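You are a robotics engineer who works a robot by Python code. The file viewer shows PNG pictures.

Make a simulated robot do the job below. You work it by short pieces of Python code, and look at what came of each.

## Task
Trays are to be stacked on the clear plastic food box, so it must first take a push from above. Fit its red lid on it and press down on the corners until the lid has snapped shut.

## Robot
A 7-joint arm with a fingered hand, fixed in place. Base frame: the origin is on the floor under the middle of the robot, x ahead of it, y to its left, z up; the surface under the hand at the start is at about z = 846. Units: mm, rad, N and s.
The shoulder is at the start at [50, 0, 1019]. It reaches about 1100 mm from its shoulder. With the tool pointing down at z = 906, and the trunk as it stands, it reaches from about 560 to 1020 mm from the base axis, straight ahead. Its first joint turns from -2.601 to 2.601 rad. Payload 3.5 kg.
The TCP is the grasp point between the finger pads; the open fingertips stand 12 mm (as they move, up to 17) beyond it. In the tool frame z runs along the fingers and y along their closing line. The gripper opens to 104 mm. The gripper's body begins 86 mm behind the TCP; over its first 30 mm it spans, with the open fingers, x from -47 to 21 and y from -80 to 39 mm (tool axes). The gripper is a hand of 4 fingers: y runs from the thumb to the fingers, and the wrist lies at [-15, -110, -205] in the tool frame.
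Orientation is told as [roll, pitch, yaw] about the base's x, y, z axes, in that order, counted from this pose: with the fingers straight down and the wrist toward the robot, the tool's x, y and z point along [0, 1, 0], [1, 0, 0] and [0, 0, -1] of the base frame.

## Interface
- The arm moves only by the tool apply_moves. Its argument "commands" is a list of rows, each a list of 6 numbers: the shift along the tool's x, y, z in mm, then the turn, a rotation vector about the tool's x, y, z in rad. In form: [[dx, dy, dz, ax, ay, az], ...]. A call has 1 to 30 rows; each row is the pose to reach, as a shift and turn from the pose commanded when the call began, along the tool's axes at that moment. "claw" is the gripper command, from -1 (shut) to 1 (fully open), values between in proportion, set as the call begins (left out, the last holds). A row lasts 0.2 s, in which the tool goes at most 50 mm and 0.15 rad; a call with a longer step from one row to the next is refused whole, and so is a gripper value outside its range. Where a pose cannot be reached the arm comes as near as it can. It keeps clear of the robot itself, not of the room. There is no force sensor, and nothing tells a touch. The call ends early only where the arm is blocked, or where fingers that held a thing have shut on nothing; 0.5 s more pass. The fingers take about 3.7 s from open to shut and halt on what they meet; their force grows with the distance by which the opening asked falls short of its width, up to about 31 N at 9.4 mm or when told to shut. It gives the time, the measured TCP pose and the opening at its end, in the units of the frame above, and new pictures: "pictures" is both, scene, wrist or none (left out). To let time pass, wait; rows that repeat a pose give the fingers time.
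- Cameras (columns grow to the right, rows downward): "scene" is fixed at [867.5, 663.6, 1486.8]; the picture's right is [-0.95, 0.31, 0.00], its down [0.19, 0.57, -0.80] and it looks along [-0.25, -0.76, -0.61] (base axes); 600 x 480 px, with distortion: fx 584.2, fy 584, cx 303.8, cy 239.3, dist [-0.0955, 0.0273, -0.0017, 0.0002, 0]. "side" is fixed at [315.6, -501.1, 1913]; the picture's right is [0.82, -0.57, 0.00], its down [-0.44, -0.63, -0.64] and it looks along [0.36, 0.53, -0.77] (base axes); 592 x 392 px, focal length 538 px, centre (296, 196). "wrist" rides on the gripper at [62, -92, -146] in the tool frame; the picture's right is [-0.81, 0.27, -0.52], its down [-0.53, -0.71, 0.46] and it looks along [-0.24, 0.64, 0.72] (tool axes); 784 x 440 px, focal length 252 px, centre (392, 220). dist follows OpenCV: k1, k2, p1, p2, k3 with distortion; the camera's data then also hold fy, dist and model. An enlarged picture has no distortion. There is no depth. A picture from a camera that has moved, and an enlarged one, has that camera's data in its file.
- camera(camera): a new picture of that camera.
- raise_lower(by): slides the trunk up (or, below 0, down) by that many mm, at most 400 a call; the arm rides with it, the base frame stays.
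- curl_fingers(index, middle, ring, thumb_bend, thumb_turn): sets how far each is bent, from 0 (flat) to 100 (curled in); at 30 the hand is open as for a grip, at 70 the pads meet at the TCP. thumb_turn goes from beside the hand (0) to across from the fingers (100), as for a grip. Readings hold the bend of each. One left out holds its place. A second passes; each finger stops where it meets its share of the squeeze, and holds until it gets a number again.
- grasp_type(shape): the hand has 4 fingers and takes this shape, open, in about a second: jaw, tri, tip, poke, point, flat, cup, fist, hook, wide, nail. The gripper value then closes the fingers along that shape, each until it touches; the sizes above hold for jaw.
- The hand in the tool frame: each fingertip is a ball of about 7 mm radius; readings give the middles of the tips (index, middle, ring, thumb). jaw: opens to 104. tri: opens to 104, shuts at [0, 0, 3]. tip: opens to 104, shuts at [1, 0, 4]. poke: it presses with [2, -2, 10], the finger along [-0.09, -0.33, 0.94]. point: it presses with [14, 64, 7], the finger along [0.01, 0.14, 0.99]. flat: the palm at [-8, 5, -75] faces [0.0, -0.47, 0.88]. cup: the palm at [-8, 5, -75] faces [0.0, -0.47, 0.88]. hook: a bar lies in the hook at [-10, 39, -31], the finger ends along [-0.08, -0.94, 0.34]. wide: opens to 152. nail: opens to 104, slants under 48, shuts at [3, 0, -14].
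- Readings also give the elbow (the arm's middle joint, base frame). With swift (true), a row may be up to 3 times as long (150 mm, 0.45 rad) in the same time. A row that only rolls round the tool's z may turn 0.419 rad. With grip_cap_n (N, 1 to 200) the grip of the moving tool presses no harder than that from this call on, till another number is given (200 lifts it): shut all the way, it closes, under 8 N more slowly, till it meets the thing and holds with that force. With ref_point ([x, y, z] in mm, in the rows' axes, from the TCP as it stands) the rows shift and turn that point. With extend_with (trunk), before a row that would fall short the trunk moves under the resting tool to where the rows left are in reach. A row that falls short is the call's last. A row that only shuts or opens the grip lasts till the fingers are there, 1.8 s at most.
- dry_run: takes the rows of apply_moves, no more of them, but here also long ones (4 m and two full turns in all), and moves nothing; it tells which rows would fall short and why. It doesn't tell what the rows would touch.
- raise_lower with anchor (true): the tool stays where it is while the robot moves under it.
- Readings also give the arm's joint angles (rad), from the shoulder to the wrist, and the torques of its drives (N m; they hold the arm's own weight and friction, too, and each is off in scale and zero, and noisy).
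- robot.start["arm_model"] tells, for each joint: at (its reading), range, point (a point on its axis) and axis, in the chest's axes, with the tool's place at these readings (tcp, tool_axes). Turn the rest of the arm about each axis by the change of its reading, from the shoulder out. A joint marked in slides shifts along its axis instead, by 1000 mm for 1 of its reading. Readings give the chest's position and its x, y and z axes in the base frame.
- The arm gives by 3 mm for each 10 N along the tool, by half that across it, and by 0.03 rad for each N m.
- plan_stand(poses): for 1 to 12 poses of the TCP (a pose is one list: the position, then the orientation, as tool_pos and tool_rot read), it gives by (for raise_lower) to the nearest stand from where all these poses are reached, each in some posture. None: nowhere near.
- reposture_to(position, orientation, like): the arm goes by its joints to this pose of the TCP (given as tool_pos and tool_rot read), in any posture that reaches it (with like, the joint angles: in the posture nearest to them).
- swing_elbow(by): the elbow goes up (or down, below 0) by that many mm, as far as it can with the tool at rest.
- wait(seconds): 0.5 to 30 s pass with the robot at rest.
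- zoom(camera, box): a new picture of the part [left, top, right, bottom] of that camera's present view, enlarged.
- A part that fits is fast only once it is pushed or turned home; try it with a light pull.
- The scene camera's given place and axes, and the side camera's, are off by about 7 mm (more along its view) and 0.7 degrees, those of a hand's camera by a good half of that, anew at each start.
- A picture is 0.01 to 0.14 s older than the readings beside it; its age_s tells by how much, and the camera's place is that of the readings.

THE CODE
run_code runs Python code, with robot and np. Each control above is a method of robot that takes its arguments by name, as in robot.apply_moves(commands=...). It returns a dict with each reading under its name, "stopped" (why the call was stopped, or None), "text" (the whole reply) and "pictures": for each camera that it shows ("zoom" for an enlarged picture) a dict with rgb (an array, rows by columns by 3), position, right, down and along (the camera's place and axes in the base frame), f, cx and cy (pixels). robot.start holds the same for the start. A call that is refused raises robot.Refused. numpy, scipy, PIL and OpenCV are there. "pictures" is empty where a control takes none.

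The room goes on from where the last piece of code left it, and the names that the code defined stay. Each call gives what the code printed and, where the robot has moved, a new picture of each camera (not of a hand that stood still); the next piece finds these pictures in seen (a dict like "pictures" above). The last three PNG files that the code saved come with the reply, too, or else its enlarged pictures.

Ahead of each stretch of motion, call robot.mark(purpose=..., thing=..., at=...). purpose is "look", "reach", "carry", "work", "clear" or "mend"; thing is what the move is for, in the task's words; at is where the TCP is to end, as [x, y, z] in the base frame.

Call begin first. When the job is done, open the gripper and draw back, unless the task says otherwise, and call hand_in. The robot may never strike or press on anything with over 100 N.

Request:
begin()

```text
The code runs in /workdir/runs/start0.
time_s: 0.0
tool_pos: [506.6, 252.5, 1128.6]
tool_rot: [0.0, 0.0, 0.002]
grip_width: 103.6
shape: jaw
bend: [30.0, 30.0, 30.0, 30.0, 97.0]
fingertips: [[5.4, 57.1, 3.0], [-12.4, 59.0, 3.9], [-27.6, 59.4, -0.1], [0.2, -59.1, 2.0]]
joint angles: [-0.6, 2.215, 0.063, 0.063, -0.347, -1.653, 0.469]
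joint torques: [1.0, 10.69, 21.57, 14.02, 0.06, 0.58, 0.54]
elbow: [330.2, 190.3, 1272.8]
trunk travel left (down, up): [-504.0, 206.0]
chest position: [-1.3, 1.4, 1018.2]
chest axes: [[1.0, 0.0004, 0.0006], [-0.0004, 1.0, -0.0008], [-0.0006, 0.0008, 1.0]]
at 0 s; pictures: scene, wrist, side
```

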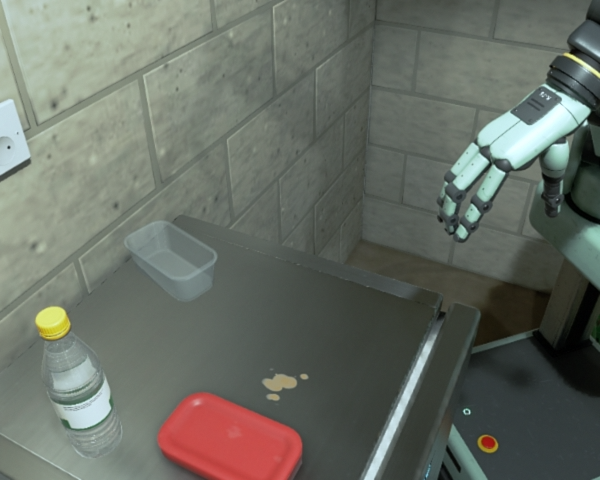

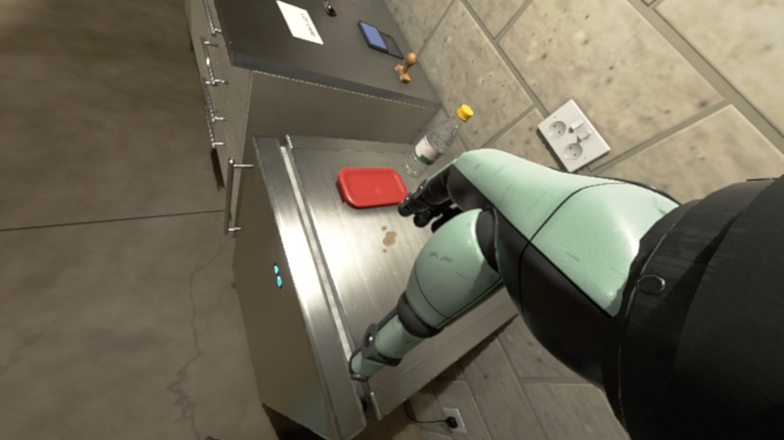

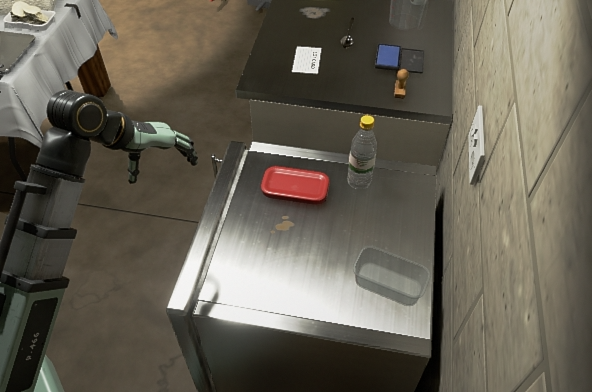

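```python
print(robot.start.keys())
print(robot.start['arm_model'])
for k,p in robot.start['pictures'].items():
    print(k,{a:b for a,b in p.items() if a!='rgb'})
z1=robot.zoom(camera='scene',box=[140,370,320,480])
z2=robot.zoom(camera='scene',box=[110,205,235,310])
z3=robot.zoom(camera='side',box=[250,150,340,215])
for z in (z1,z2,z3):
    print(z['text']); print({a:(b if a!='rgb' else b.shape) for a,b in z['pictures']['zoom'].items()})
```

```text
dict_keys(['stopped', 'text', 'time_s', 'tool_pos', 'tool_rot', 'grip_width', 'shape', 'bend', 'fingertips', 'joint angles', 'joint torques', 'elbow', 'trunk travel left (down, up)', 'chest position', 'chest axes', 'pictures', 'arm_model'])
{'at': [-0.5997, 2.215, 0.06248, 0.06248, -0.3475, -1.65318, 0.46967], 'range': [[-2.56563, 2.56563], [0.66323, 2.40855], [0.0, 0.24435], [0.0, 0.24435], [-2.86234, 2.86234], [-2.00713, 2.00713], [-3.00197, 3.00197]], 'point': [[50.5, -0.7, -129.4], [50.6, -0.8, 0.6], [276.8, 153.6, 206.2], [331.2, 190.8, 255.8], [331.2, 190.8, 255.8], [397.3, 235.9, 315.8], [436.4, 235.9, 263.9]], 'axis': [[-0.0006, 0.0008, -1.0], [0.5644, -0.8255, -0.001], [0.6604, 0.4508, 0.6005], [0.6604, 0.4508, 0.6005], [0.6604, 0.4508, 0.6005], [0.362, -0.8918, 0.2714], [0.6013, 0.0009, -0.799]], 'slides': [False, False, True, True, False, False, False], 'tcp': [507.6, 251.1, 110.5], 'tool_axes': [[-0.0005, 1.0, 0.0008], [1.0, 0.0005, -0.0006], [-0.0006, 0.0008, -1.0]]}
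scene {'position': array([ 867.5,  663.6, 1486.8]), 'right': array([-0.9497,  0.3132,  0.    ]), 'down': array([ 0.1896,  0.5749, -0.796 ]), 'along': array([-0.2493, -0.7559, -0.6053]), 'f': 584.2, 'cx': 303.8, 'cy': 239.3, 'fy': 584.0, 'dist': array([-0.0955,  0.0273, -0.0017,  0.0002,  0.    ]), 'model': 'radial', 'age_s': 0.05}
wrist {'position': array([ 414.7,  316.8, 1274.4]), 'right': array([ 0.2759, -0.8095,  0.5184]), 'down': array([-0.7127, -0.534 , -0.4547]), 'along': array([ 0.6449, -0.244 , -0.7243]), 'f': 251.6, 'cx': 392.0, 'cy': 220.0, 'age_s': 0.035}
side {'position': array([ 315.6, -501.1, 1913. ]), 'right': array([ 0.8234, -0.5674,  0.    ]), 'down': array([-0.437 , -0.6343, -0.6377]), 'along': array([ 0.3619,  0.5252, -0.7702]), 'f': 538.5, 'cx': 296.0, 'cy': 196.0, 'age_s': 0.037}
3.25 times; it has an f, cx and cy of its own
{'position': array([ 867.5,  663.6, 1486.8]), 'right': array([-0.9497,  0.3132,  0.    ]), 'down': array([ 0.1896,  0.5749, -0.796 ]), 'along': array([-0.2493, -0.7559, -0.6053]), 'f': 1900.8, 'cx': 546.4, 'cy': -349.3, 'age_s': 0.05, 'rgb': (479, 600, 3)}
4.50 times; it has an f, cx and cy of its own
{'position': array([ 867.5,  663.6, 1486.8]), 'right': array([-0.9497,  0.3132,  0.    ]), 'down': array([ 0.1896,  0.5749, -0.796 ]), 'along': array([-0.2493, -0.7559, -0.6053]), 'f': 2631.3, 'cx': 896.9, 'cy': 155.4, 'age_s': 0.05, 'rgb': (479, 600, 3)}
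6.03 times; it has an f, cx and cy of its own
{'position': array([ 315.6, -501.1, 1913. ]), 'right': array([ 0.8234, -0.5674,  0.    ]), 'down': array([-0.437 , -0.6343, -0.6377]), 'along': array([ 0.3619,  0.5252, -0.7702]), 'f': 3247.6, 'cx': 302.0, 'cy': 277.4, 'age_s': 0.037, 'rgb': (392, 592, 3)}
at 0 s; pictures: 002_zoom.png, 003_zoom.png, 004_zoom.png
```

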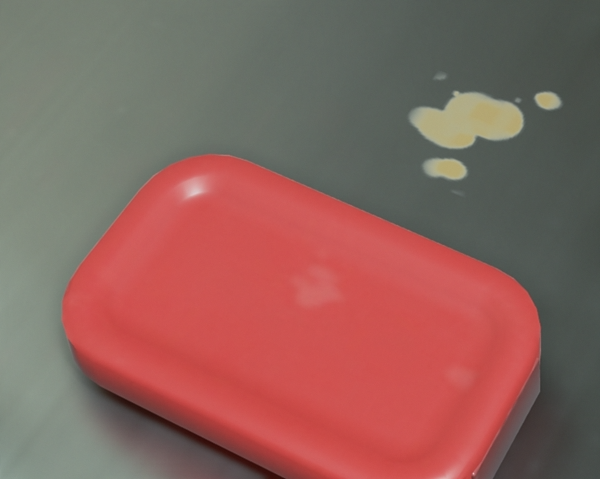

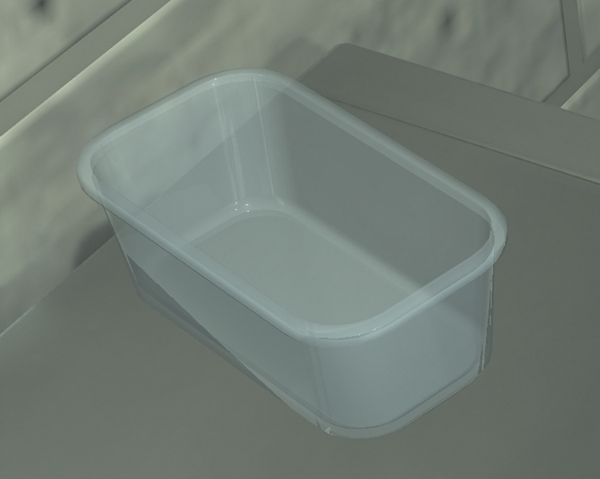

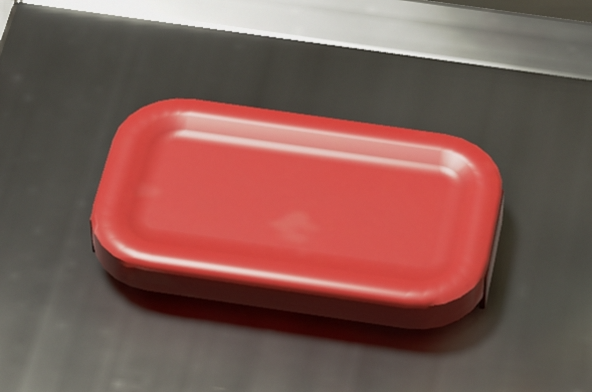

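```python
z4=robot.zoom(camera='side',box=[342,243,440,308])
z5=robot.zoom(camera='wrist',box=[310,150,440,225])
z6=robot.zoom(camera='side',box=[150,110,470,370])
Z=[z['pictures']['zoom'] for z in (z1,z2,z3,z4,z5,z6)]
for z in Z[3:]:
    print({a:(b if a!='rgb' else b.shape) for a,b in z.items()})
```

```text
{'position': array([ 315.6, -501.1, 1913. ]), 'right': array([ 0.8234, -0.5674,  0.    ]), 'down': array([-0.437 , -0.6343, -0.6377]), 'along': array([ 0.3619,  0.5252, -0.7702]), 'f': 3247.6, 'cx': -276.9, 'cy': -283.4, 'age_s': 0.037, 'rgb': (392, 592, 3)}
{'position': array([ 414.7,  316.8, 1274.4]), 'right': array([ 0.2759, -0.8095,  0.5184]), 'down': array([-0.7127, -0.534 , -0.4547]), 'along': array([ 0.6449, -0.244 , -0.7243]), 'f': 1475.9, 'cx': 491.7, 'cy': 410.7, 'age_s': 0.035, 'rgb': (440, 784, 3)}
{'position': array([ 315.6, -501.1, 1913. ]), 'right': array([ 0.8234, -0.5674,  0.    ]), 'down': array([-0.437 , -0.6343, -0.6377]), 'along': array([ 0.3619,  0.5252, -0.7702]), 'f': 811.9, 'cx': 274.9, 'cy': 129.7, 'age_s': 0.037, 'rgb': (392, 592, 3)}
at 0 s; pictures: 005_zoom.png, 006_zoom.png, 007_zoom.png
```

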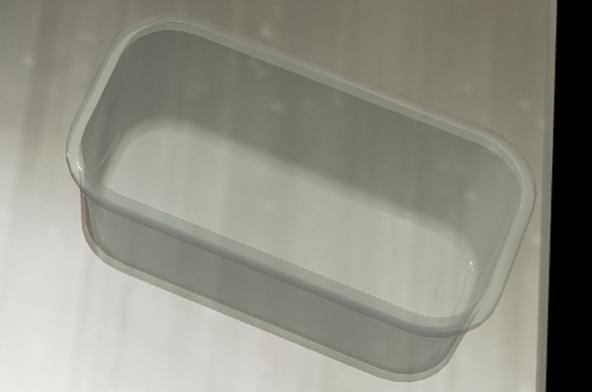

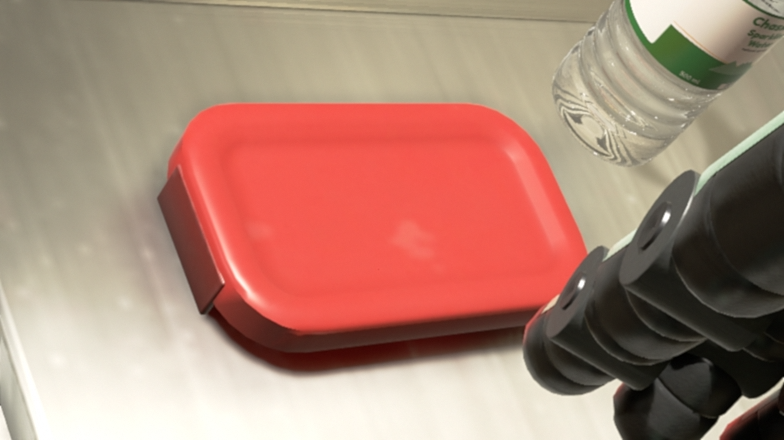

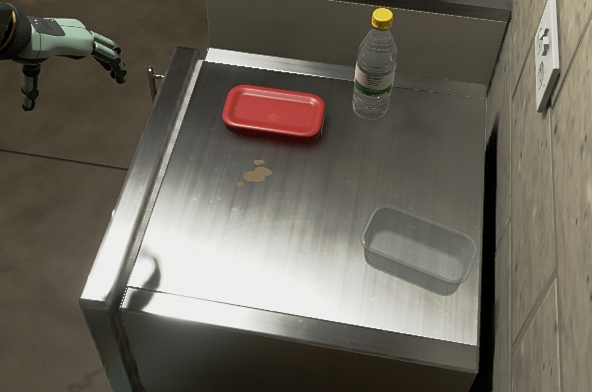

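```python
import cv2
from PIL import Image
from scipy.spatial.transform import Rotation as Rot
np.set_printoptions(precision=2,suppress=True,linewidth=160)
def ray(p,u,v):
    if 'dist' in p and p.get('dist') is not None:
        K=np.array([[p['f'],0,p['cx']],[0,p.get('fy',p['f']),p['cy']],[0,0,1]])
        x,y=cv2.undistortPoints(np.array([[[u,v]]],float),K,np.array(p['dist']))[0,0]
    else:
        x,y=(u-p['cx'])/p['f'],(v-p['cy'])/p['f']
    d=p['along']+x*p['right']+y*p['down']
    return np.array(p['position']),d/np.linalg.norm(d)
def onz(p,u,v,z):
    o,d=ray(p,u,v); return o+d*(z-o[2])/d[2]
def tri(*obs):
    A=np.zeros((3,3));b=np.zeros(3);R=[]
    for p,u,v in obs:
        o,d=ray(p,u,v);M=np.eye(3)-np.outer(d,d);A+=M;b+=M@o;R.append((o,M))
    x=np.linalg.solve(A,b)
    return x,[round(float(np.linalg.norm(M@(x-o))),1) for o,M in R]
def proj(p,X):
    X=np.atleast_2d(X)-p['position']
    c=np.stack([X@p['right'],X@p['down'],X@p['along']],1)
    if 'dist' in p and p.get('dist') is not None:
        K=np.array([[p['f'],0,p['cx']],[0,p.get('fy',p['f']),p['cy']],[0,0,1]])
        return cv2.projectPoints(c,np.zeros(3),np.zeros(3),K,np.array(p['dist']))[0][:,0]
    return np.stack([p['cx']+p['f']*c[:,0]/c[:,2],p['cy']+p['f']*c[:,1]/c[:,2]],1)
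S=robot.start['pictures']
print('stain',tri((Z[0],547,101),(Z[5],241,183),(S['wrist'],385,251)))
print('lid smudge',tri((Z[0],318,288),(Z[2],291,228),(Z[4],412,240)))
for z in (846,900,905):
    print(z)
    print(' scene box rim',[onz(Z[1],u,v,z) for u,v in [(78,172),(250,69),(506,228),(335,337)]])
    print(' side box rim',[onz(Z[3],u,v,z) for u,v in [(520,155),(475,327),(72,180),(140,22)]])
for z in (865,):
    print(' side lid',[onz(Z[2],u,v,z) for u,v in [(140,108),(490,155),(460,298),(100,250)]])
print('table',[onz(Z[5],u,v,846) for u,v in [(125,288),(476,345),(486,98),(205,62),(82,298),(178,48)]])
print('bottle',onz(Z[5],370,105,846),onz(S['scene'],97,435,846))
import os; print(os.listdir('.'))
```

```text
stain (array([705.73, 164.36, 850.19]), [3.2, 1.8, 1.9])
lid smudge (array([818.7 , 237.38, 871.57]), [2.7, 3.1, 4.3])
846
 scene box rim [array([ 917.33, -228.58,  846.  ]), array([ 843.11, -278.83,  846.  ]), array([ 762.29, -139.94,  846.  ]), array([835.07, -96.45, 846.  ])]
 side box rim [array([ 944.82, -126.85,  846.  ]), array([ 879.52, -171.89,  846.  ]), array([796.33, -38.05, 846.  ]), array([863.78,   3.65, 846.  ])]
900
 scene box rim [array([ 913.13, -153.4 ,  900.  ]), array([ 845.17, -199.41,  900.  ]), array([771.16, -72.23, 900.  ]), array([837.8, -32.4, 900. ])]
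 side box rim [array([ 912.97, -145.79,  900.  ]), array([ 850.98, -188.55,  900.  ]), array([772.  , -61.49, 900.  ]), array([836.04, -21.9 , 900.  ])]
905
 scene box rim [array([ 912.74, -146.44,  905.  ]), array([ 845.36, -192.06,  905.  ]), array([771.98, -65.96, 905.  ]), array([838.06, -26.47, 905.  ])]
 side box rim [array([ 910.02, -147.54,  905.  ]), array([ 848.33, -190.1 ,  905.  ]), array([769.75, -63.66, 905.  ]), array([833.47, -24.26, 905.  ])]
 side lid [array([804.26, 333.09, 865.  ]), array([913.97, 223.99, 865.  ]), array([855.93, 166.99, 865.  ]), array([746.37, 274.25, 865.  ])]
table [array([464.31, 102.8 , 846.  ]), array([ 826.74, -255.22,  846.  ]), array([1164.63,   75.04,  846.  ]), array([802.87, 431.85, 846.  ]), array([405.09, 123.84, 846.  ]), array([780.47, 491.42, 846.  ])]
bottle [985.87 178.26 846.  ] [984.27 173.64 846.  ]
['now.json', '.link', '.new', '.mark', '.shown', 'printed.txt', 'pics']
at 0 s; pictures: none, as the robot has not moved
```

```python
def grab(cam,box,n=4):
    ps=[robot.zoom(camera=cam,box=box)['pictures']['zoom'] for _ in range(n)]
    p=dict(ps[0]); p['rgb']=np.mean([q['rgb'].astype(float) for q in ps],0).round().astype(np.uint8)
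    return p
def save(p,name,scale=2,gamma=1.0,crop=None):
    im=p['rgb'] if isinstance(p,dict) else p
    if crop: im=im[crop[1]:crop[3],crop[0]:crop[2]]
    im=(255*(im/255.)**gamma).astype(np.uint8)
    im=cv2.resize(im,None,fx=scale,fy=scale,interpolation=cv2.INTER_CUBIC)
    Image.fromarray(im).save(name)
Ls=grab('scene',[150,380,310,480]); Ld=grab('side',[250,150,340,215]); Lw=grab('wrist',[310,150,440,225])
Bs=grab('scene',[118,213,226,305]); Bd=grab('side',[342,243,440,308])
save(Ls,'a.png',2,0.7);save(Ld,'b.png',2,0.6);save(Lw,'c.png',2,0.7)
```

```text
at 0 s; pictures: a.png, b.png, c.png
```

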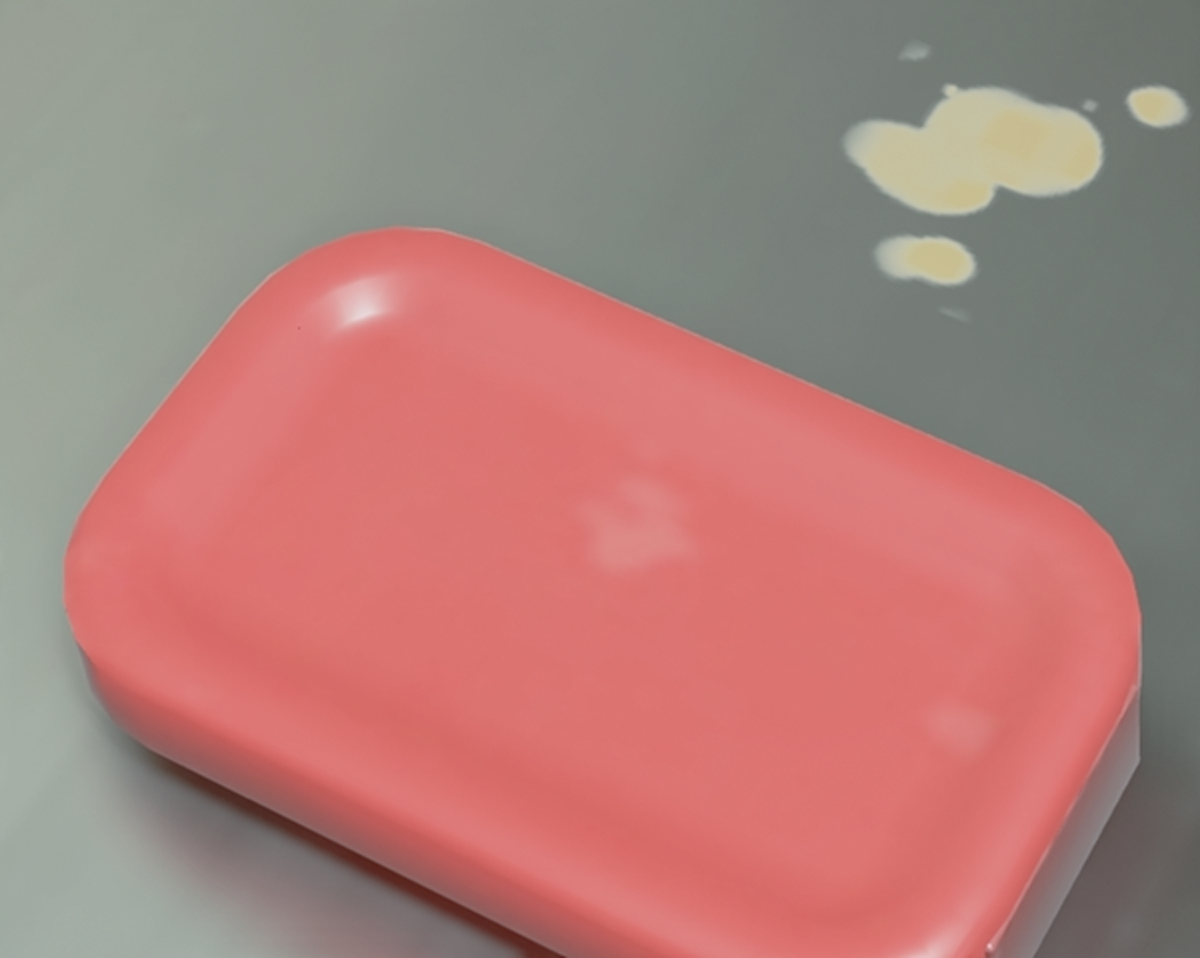

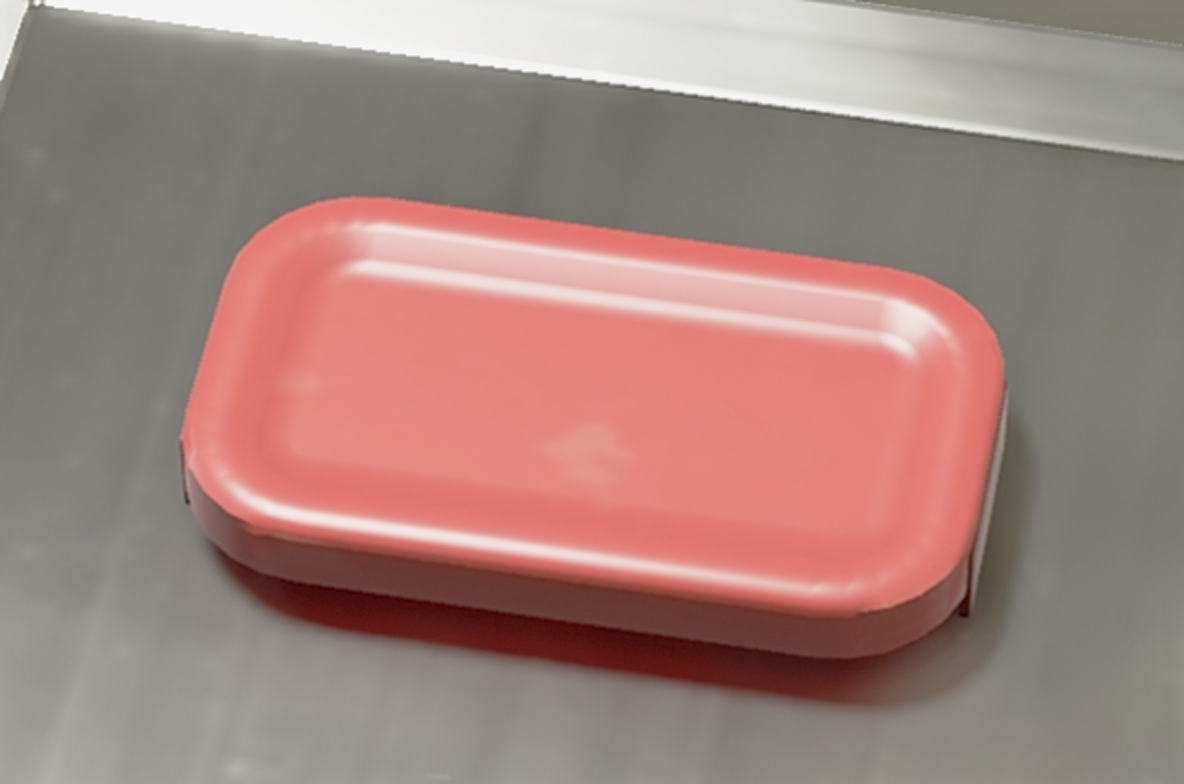

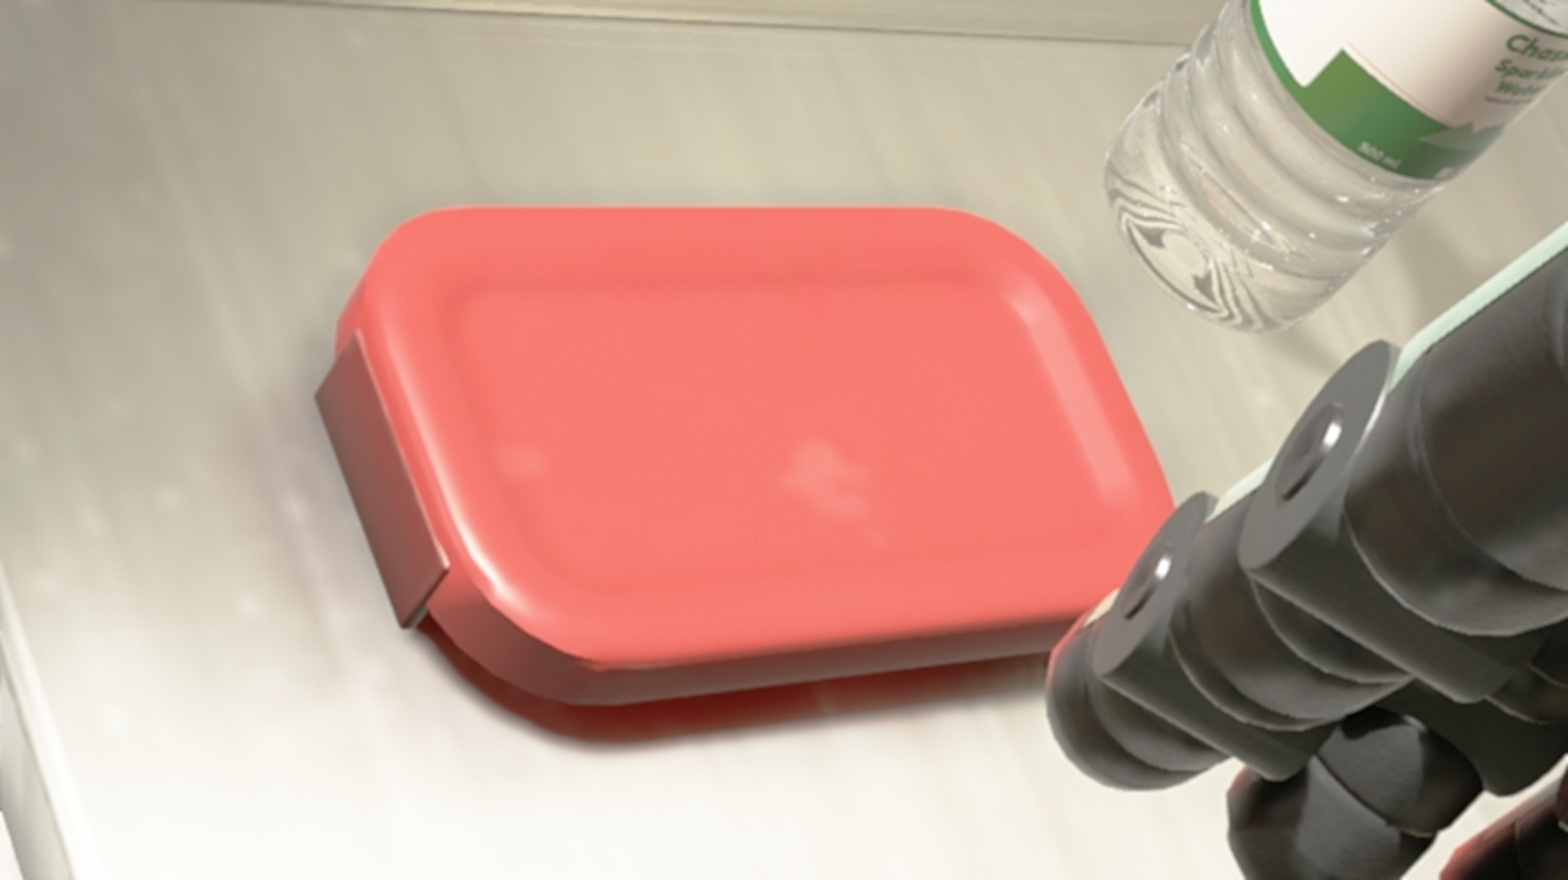

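```python
def grab(cam,box,n=1):
    ps=[robot.zoom(camera=cam,box=[int(b) for b in box])['pictures']['zoom'] for _ in range(n)]
    p=dict(ps[0]); p['rgb']=np.mean([q['rgb'].astype(float) for q in ps],0).round().astype(np.uint8); p['cam']=cam
    return p
SZ={'scene':(600,480),'side':(592,392),'wrist':(784,440)}
def grabat(cam,u,v,k=6):
    W,H=SZ[cam]; w,h=W/k,H/k
    l=min(max(u-w/2,0),W-w); t=min(max(v-h/2,0),H-h)
    return grab(cam,[l,t,l+w,t+h])
def sheet(ps,name,cols=2,gamma=1.0):
    cw,ch=800,480
    rows=(len(ps)+cols-1)//cols
    im=np.zeros((rows*ch,cols*cw,3),np.uint8)
    for i,p in enumerate(ps):
        a=p['rgb'] if isinstance(p,dict) else p
        a=(255*(a/255.)**gamma).astype(np.uint8)
        im[(i//cols)*ch:(i//cols)*ch+a.shape[0],(i%cols)*cw:(i%cols)*cw+a.shape[1]]=a
    Image.fromarray(im).save(name)
for p,c in ((Ls,'scene'),(Ld,'side'),(Lw,'wrist'),(Bs,'scene'),(Bd,'side')): p['cam']=c
G={}
G['st_d']=grabat('side',284,225);G['st_w']=grabat('wrist',388,240)
G['cap_s']=grabat('scene',52,322);G['cap_d']=grabat('side',367,122);G['cap_w']=grabat('wrist',465,112)
G['c1_s']=grabat('scene',450,310);G['c1_d']=grabat('side',190,305);G['c1_w']=grabat('wrist',365,405)
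G['c2_s']=grabat('scene',180,220);G['c2_d']=grabat('side',428,345)
G['c3_d']=grabat('side',245,150);G['c3_w']=grabat('wrist',280,142)
sheet([G[k] for k in ('st_d','st_w','cap_s','cap_d')],'a.png')
sheet([G[k] for k in ('cap_w','c1_s','c1_d','c1_w')],'b.png')
sheet([G[k] for k in ('c2_s','c2_d','c3_d','c3_w')],'c.png')
```

```text
at 0 s; pictures: a.png, b.png, c.png
```

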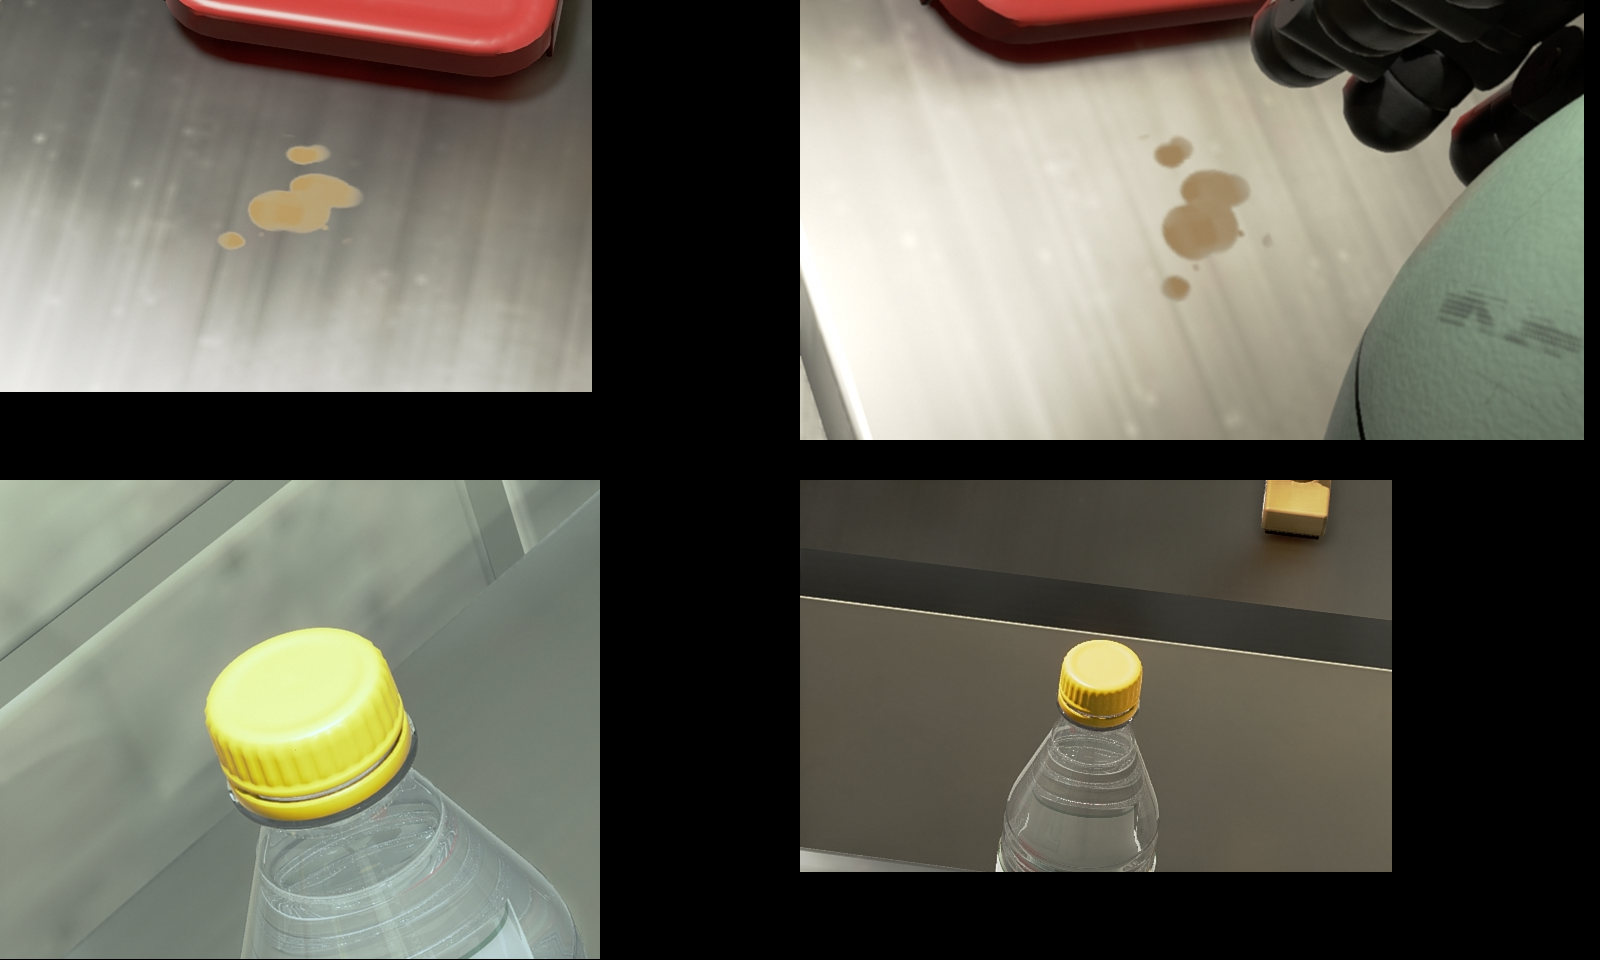

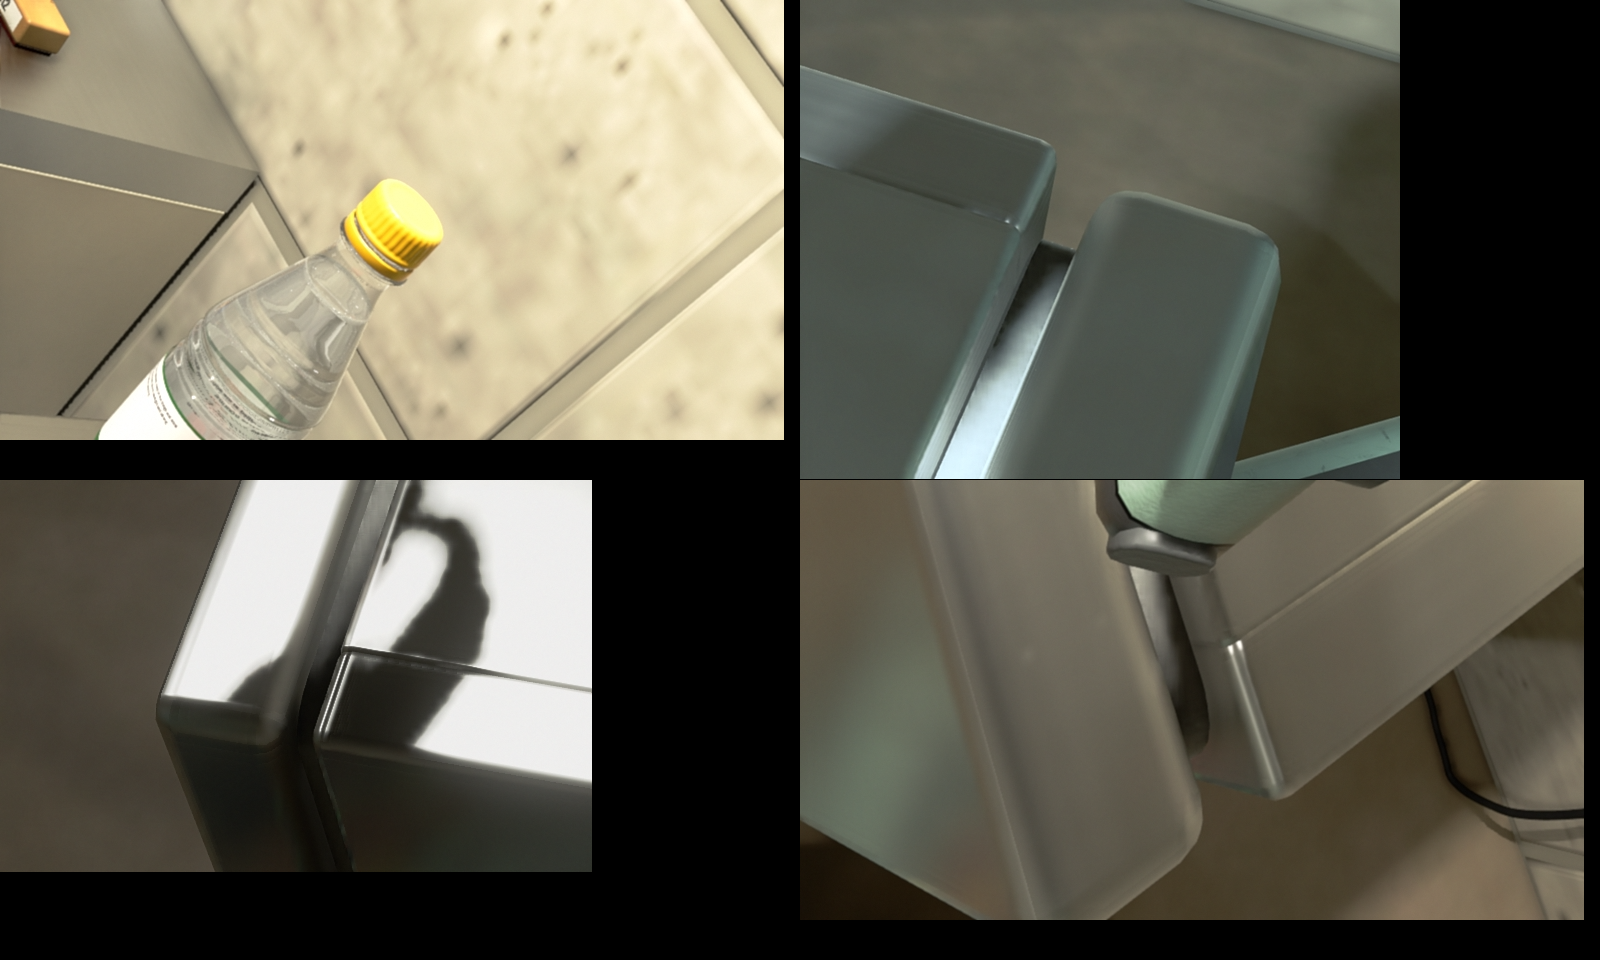

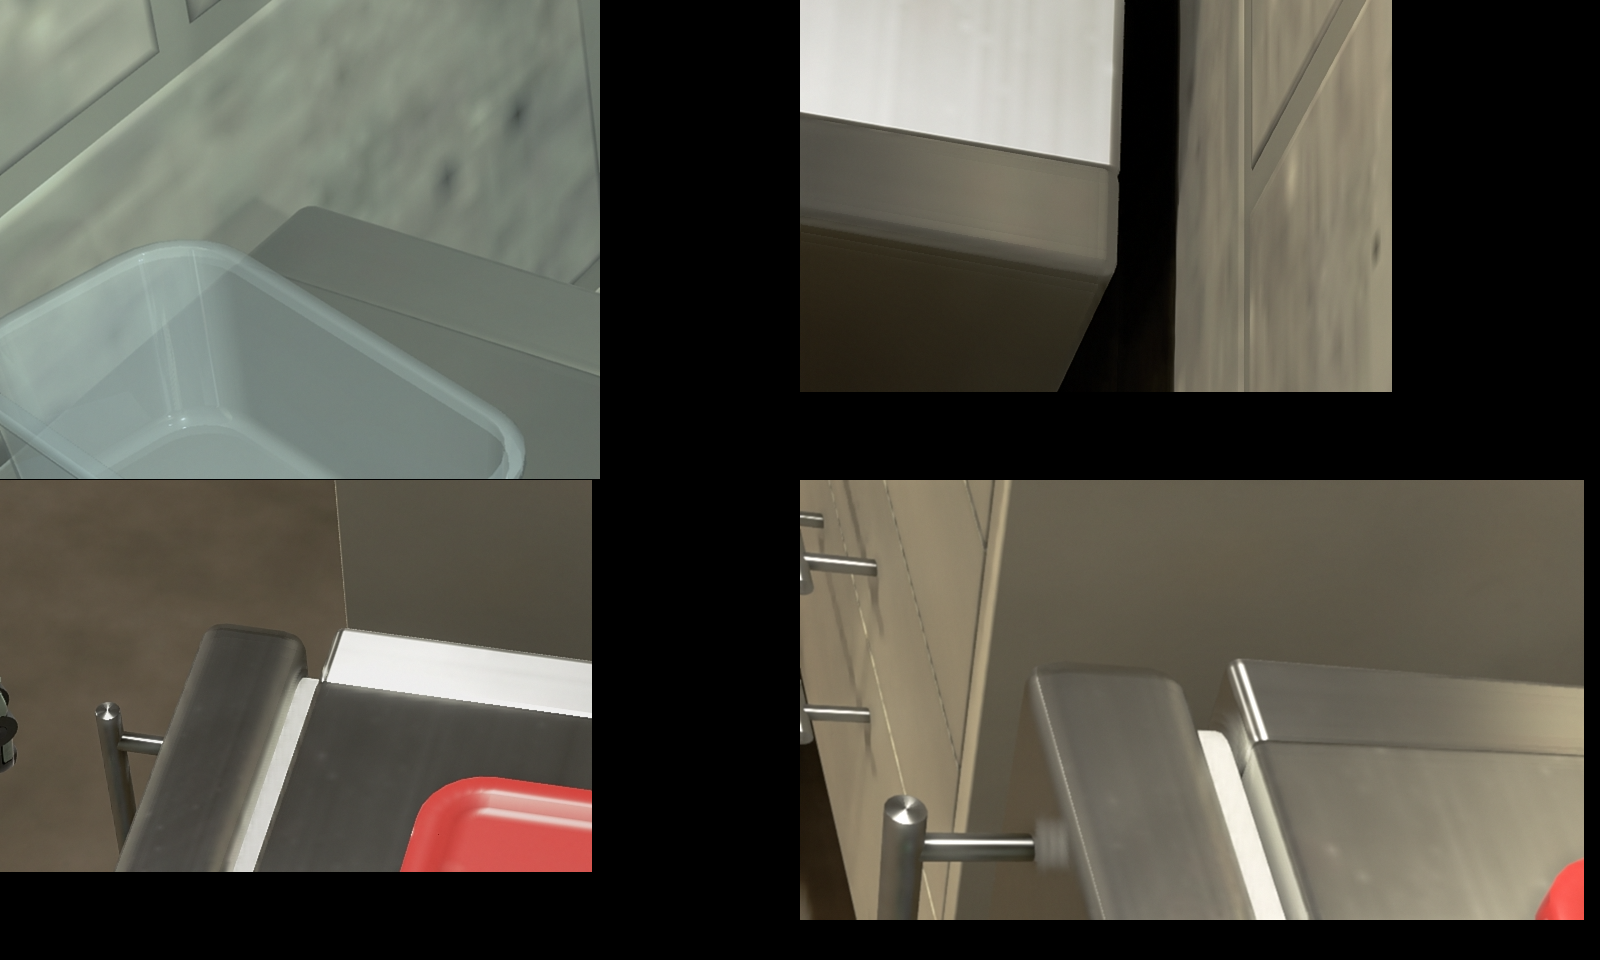

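```python
R0=np.array([[0,1,0],[1,0,0],[0,0,-1.]]).T
def toolR(rot): return Rot.from_euler('xyz',rot).as_matrix()@R0
def tips(r): return np.array(r['tool_pos'])+np.array(r['fingertips'])@toolR(r['tool_rot']).T
st=robot.start
G['f_s']=grabat('scene',462,215);G['t_s']=grabat('scene',553,195);G['f_d']=grabat('side',165,160); G['t_w']=grabat('wrist',370,355)
out=[]
for k in ('f_s','t_s','f_d','st_w','t_w'):
    im=G[k]['rgb'].copy()
    for X,q in zip(tips(st),proj(G[k],tips(st))):
        rr=7*G[k]['f']/((X-G[k]['position'])@G[k]['along'])
        cv2.circle(im,(int(q[0]),int(q[1])),int(rr),(255,0,0),1)
    out.append(im)
sheet(out,'a.png',gamma=0.6)
save(Bs,'b.png',2);save(Bd,'c.png',2)
```

```text
at 0 s; pictures: a.png, b.png, c.png
```

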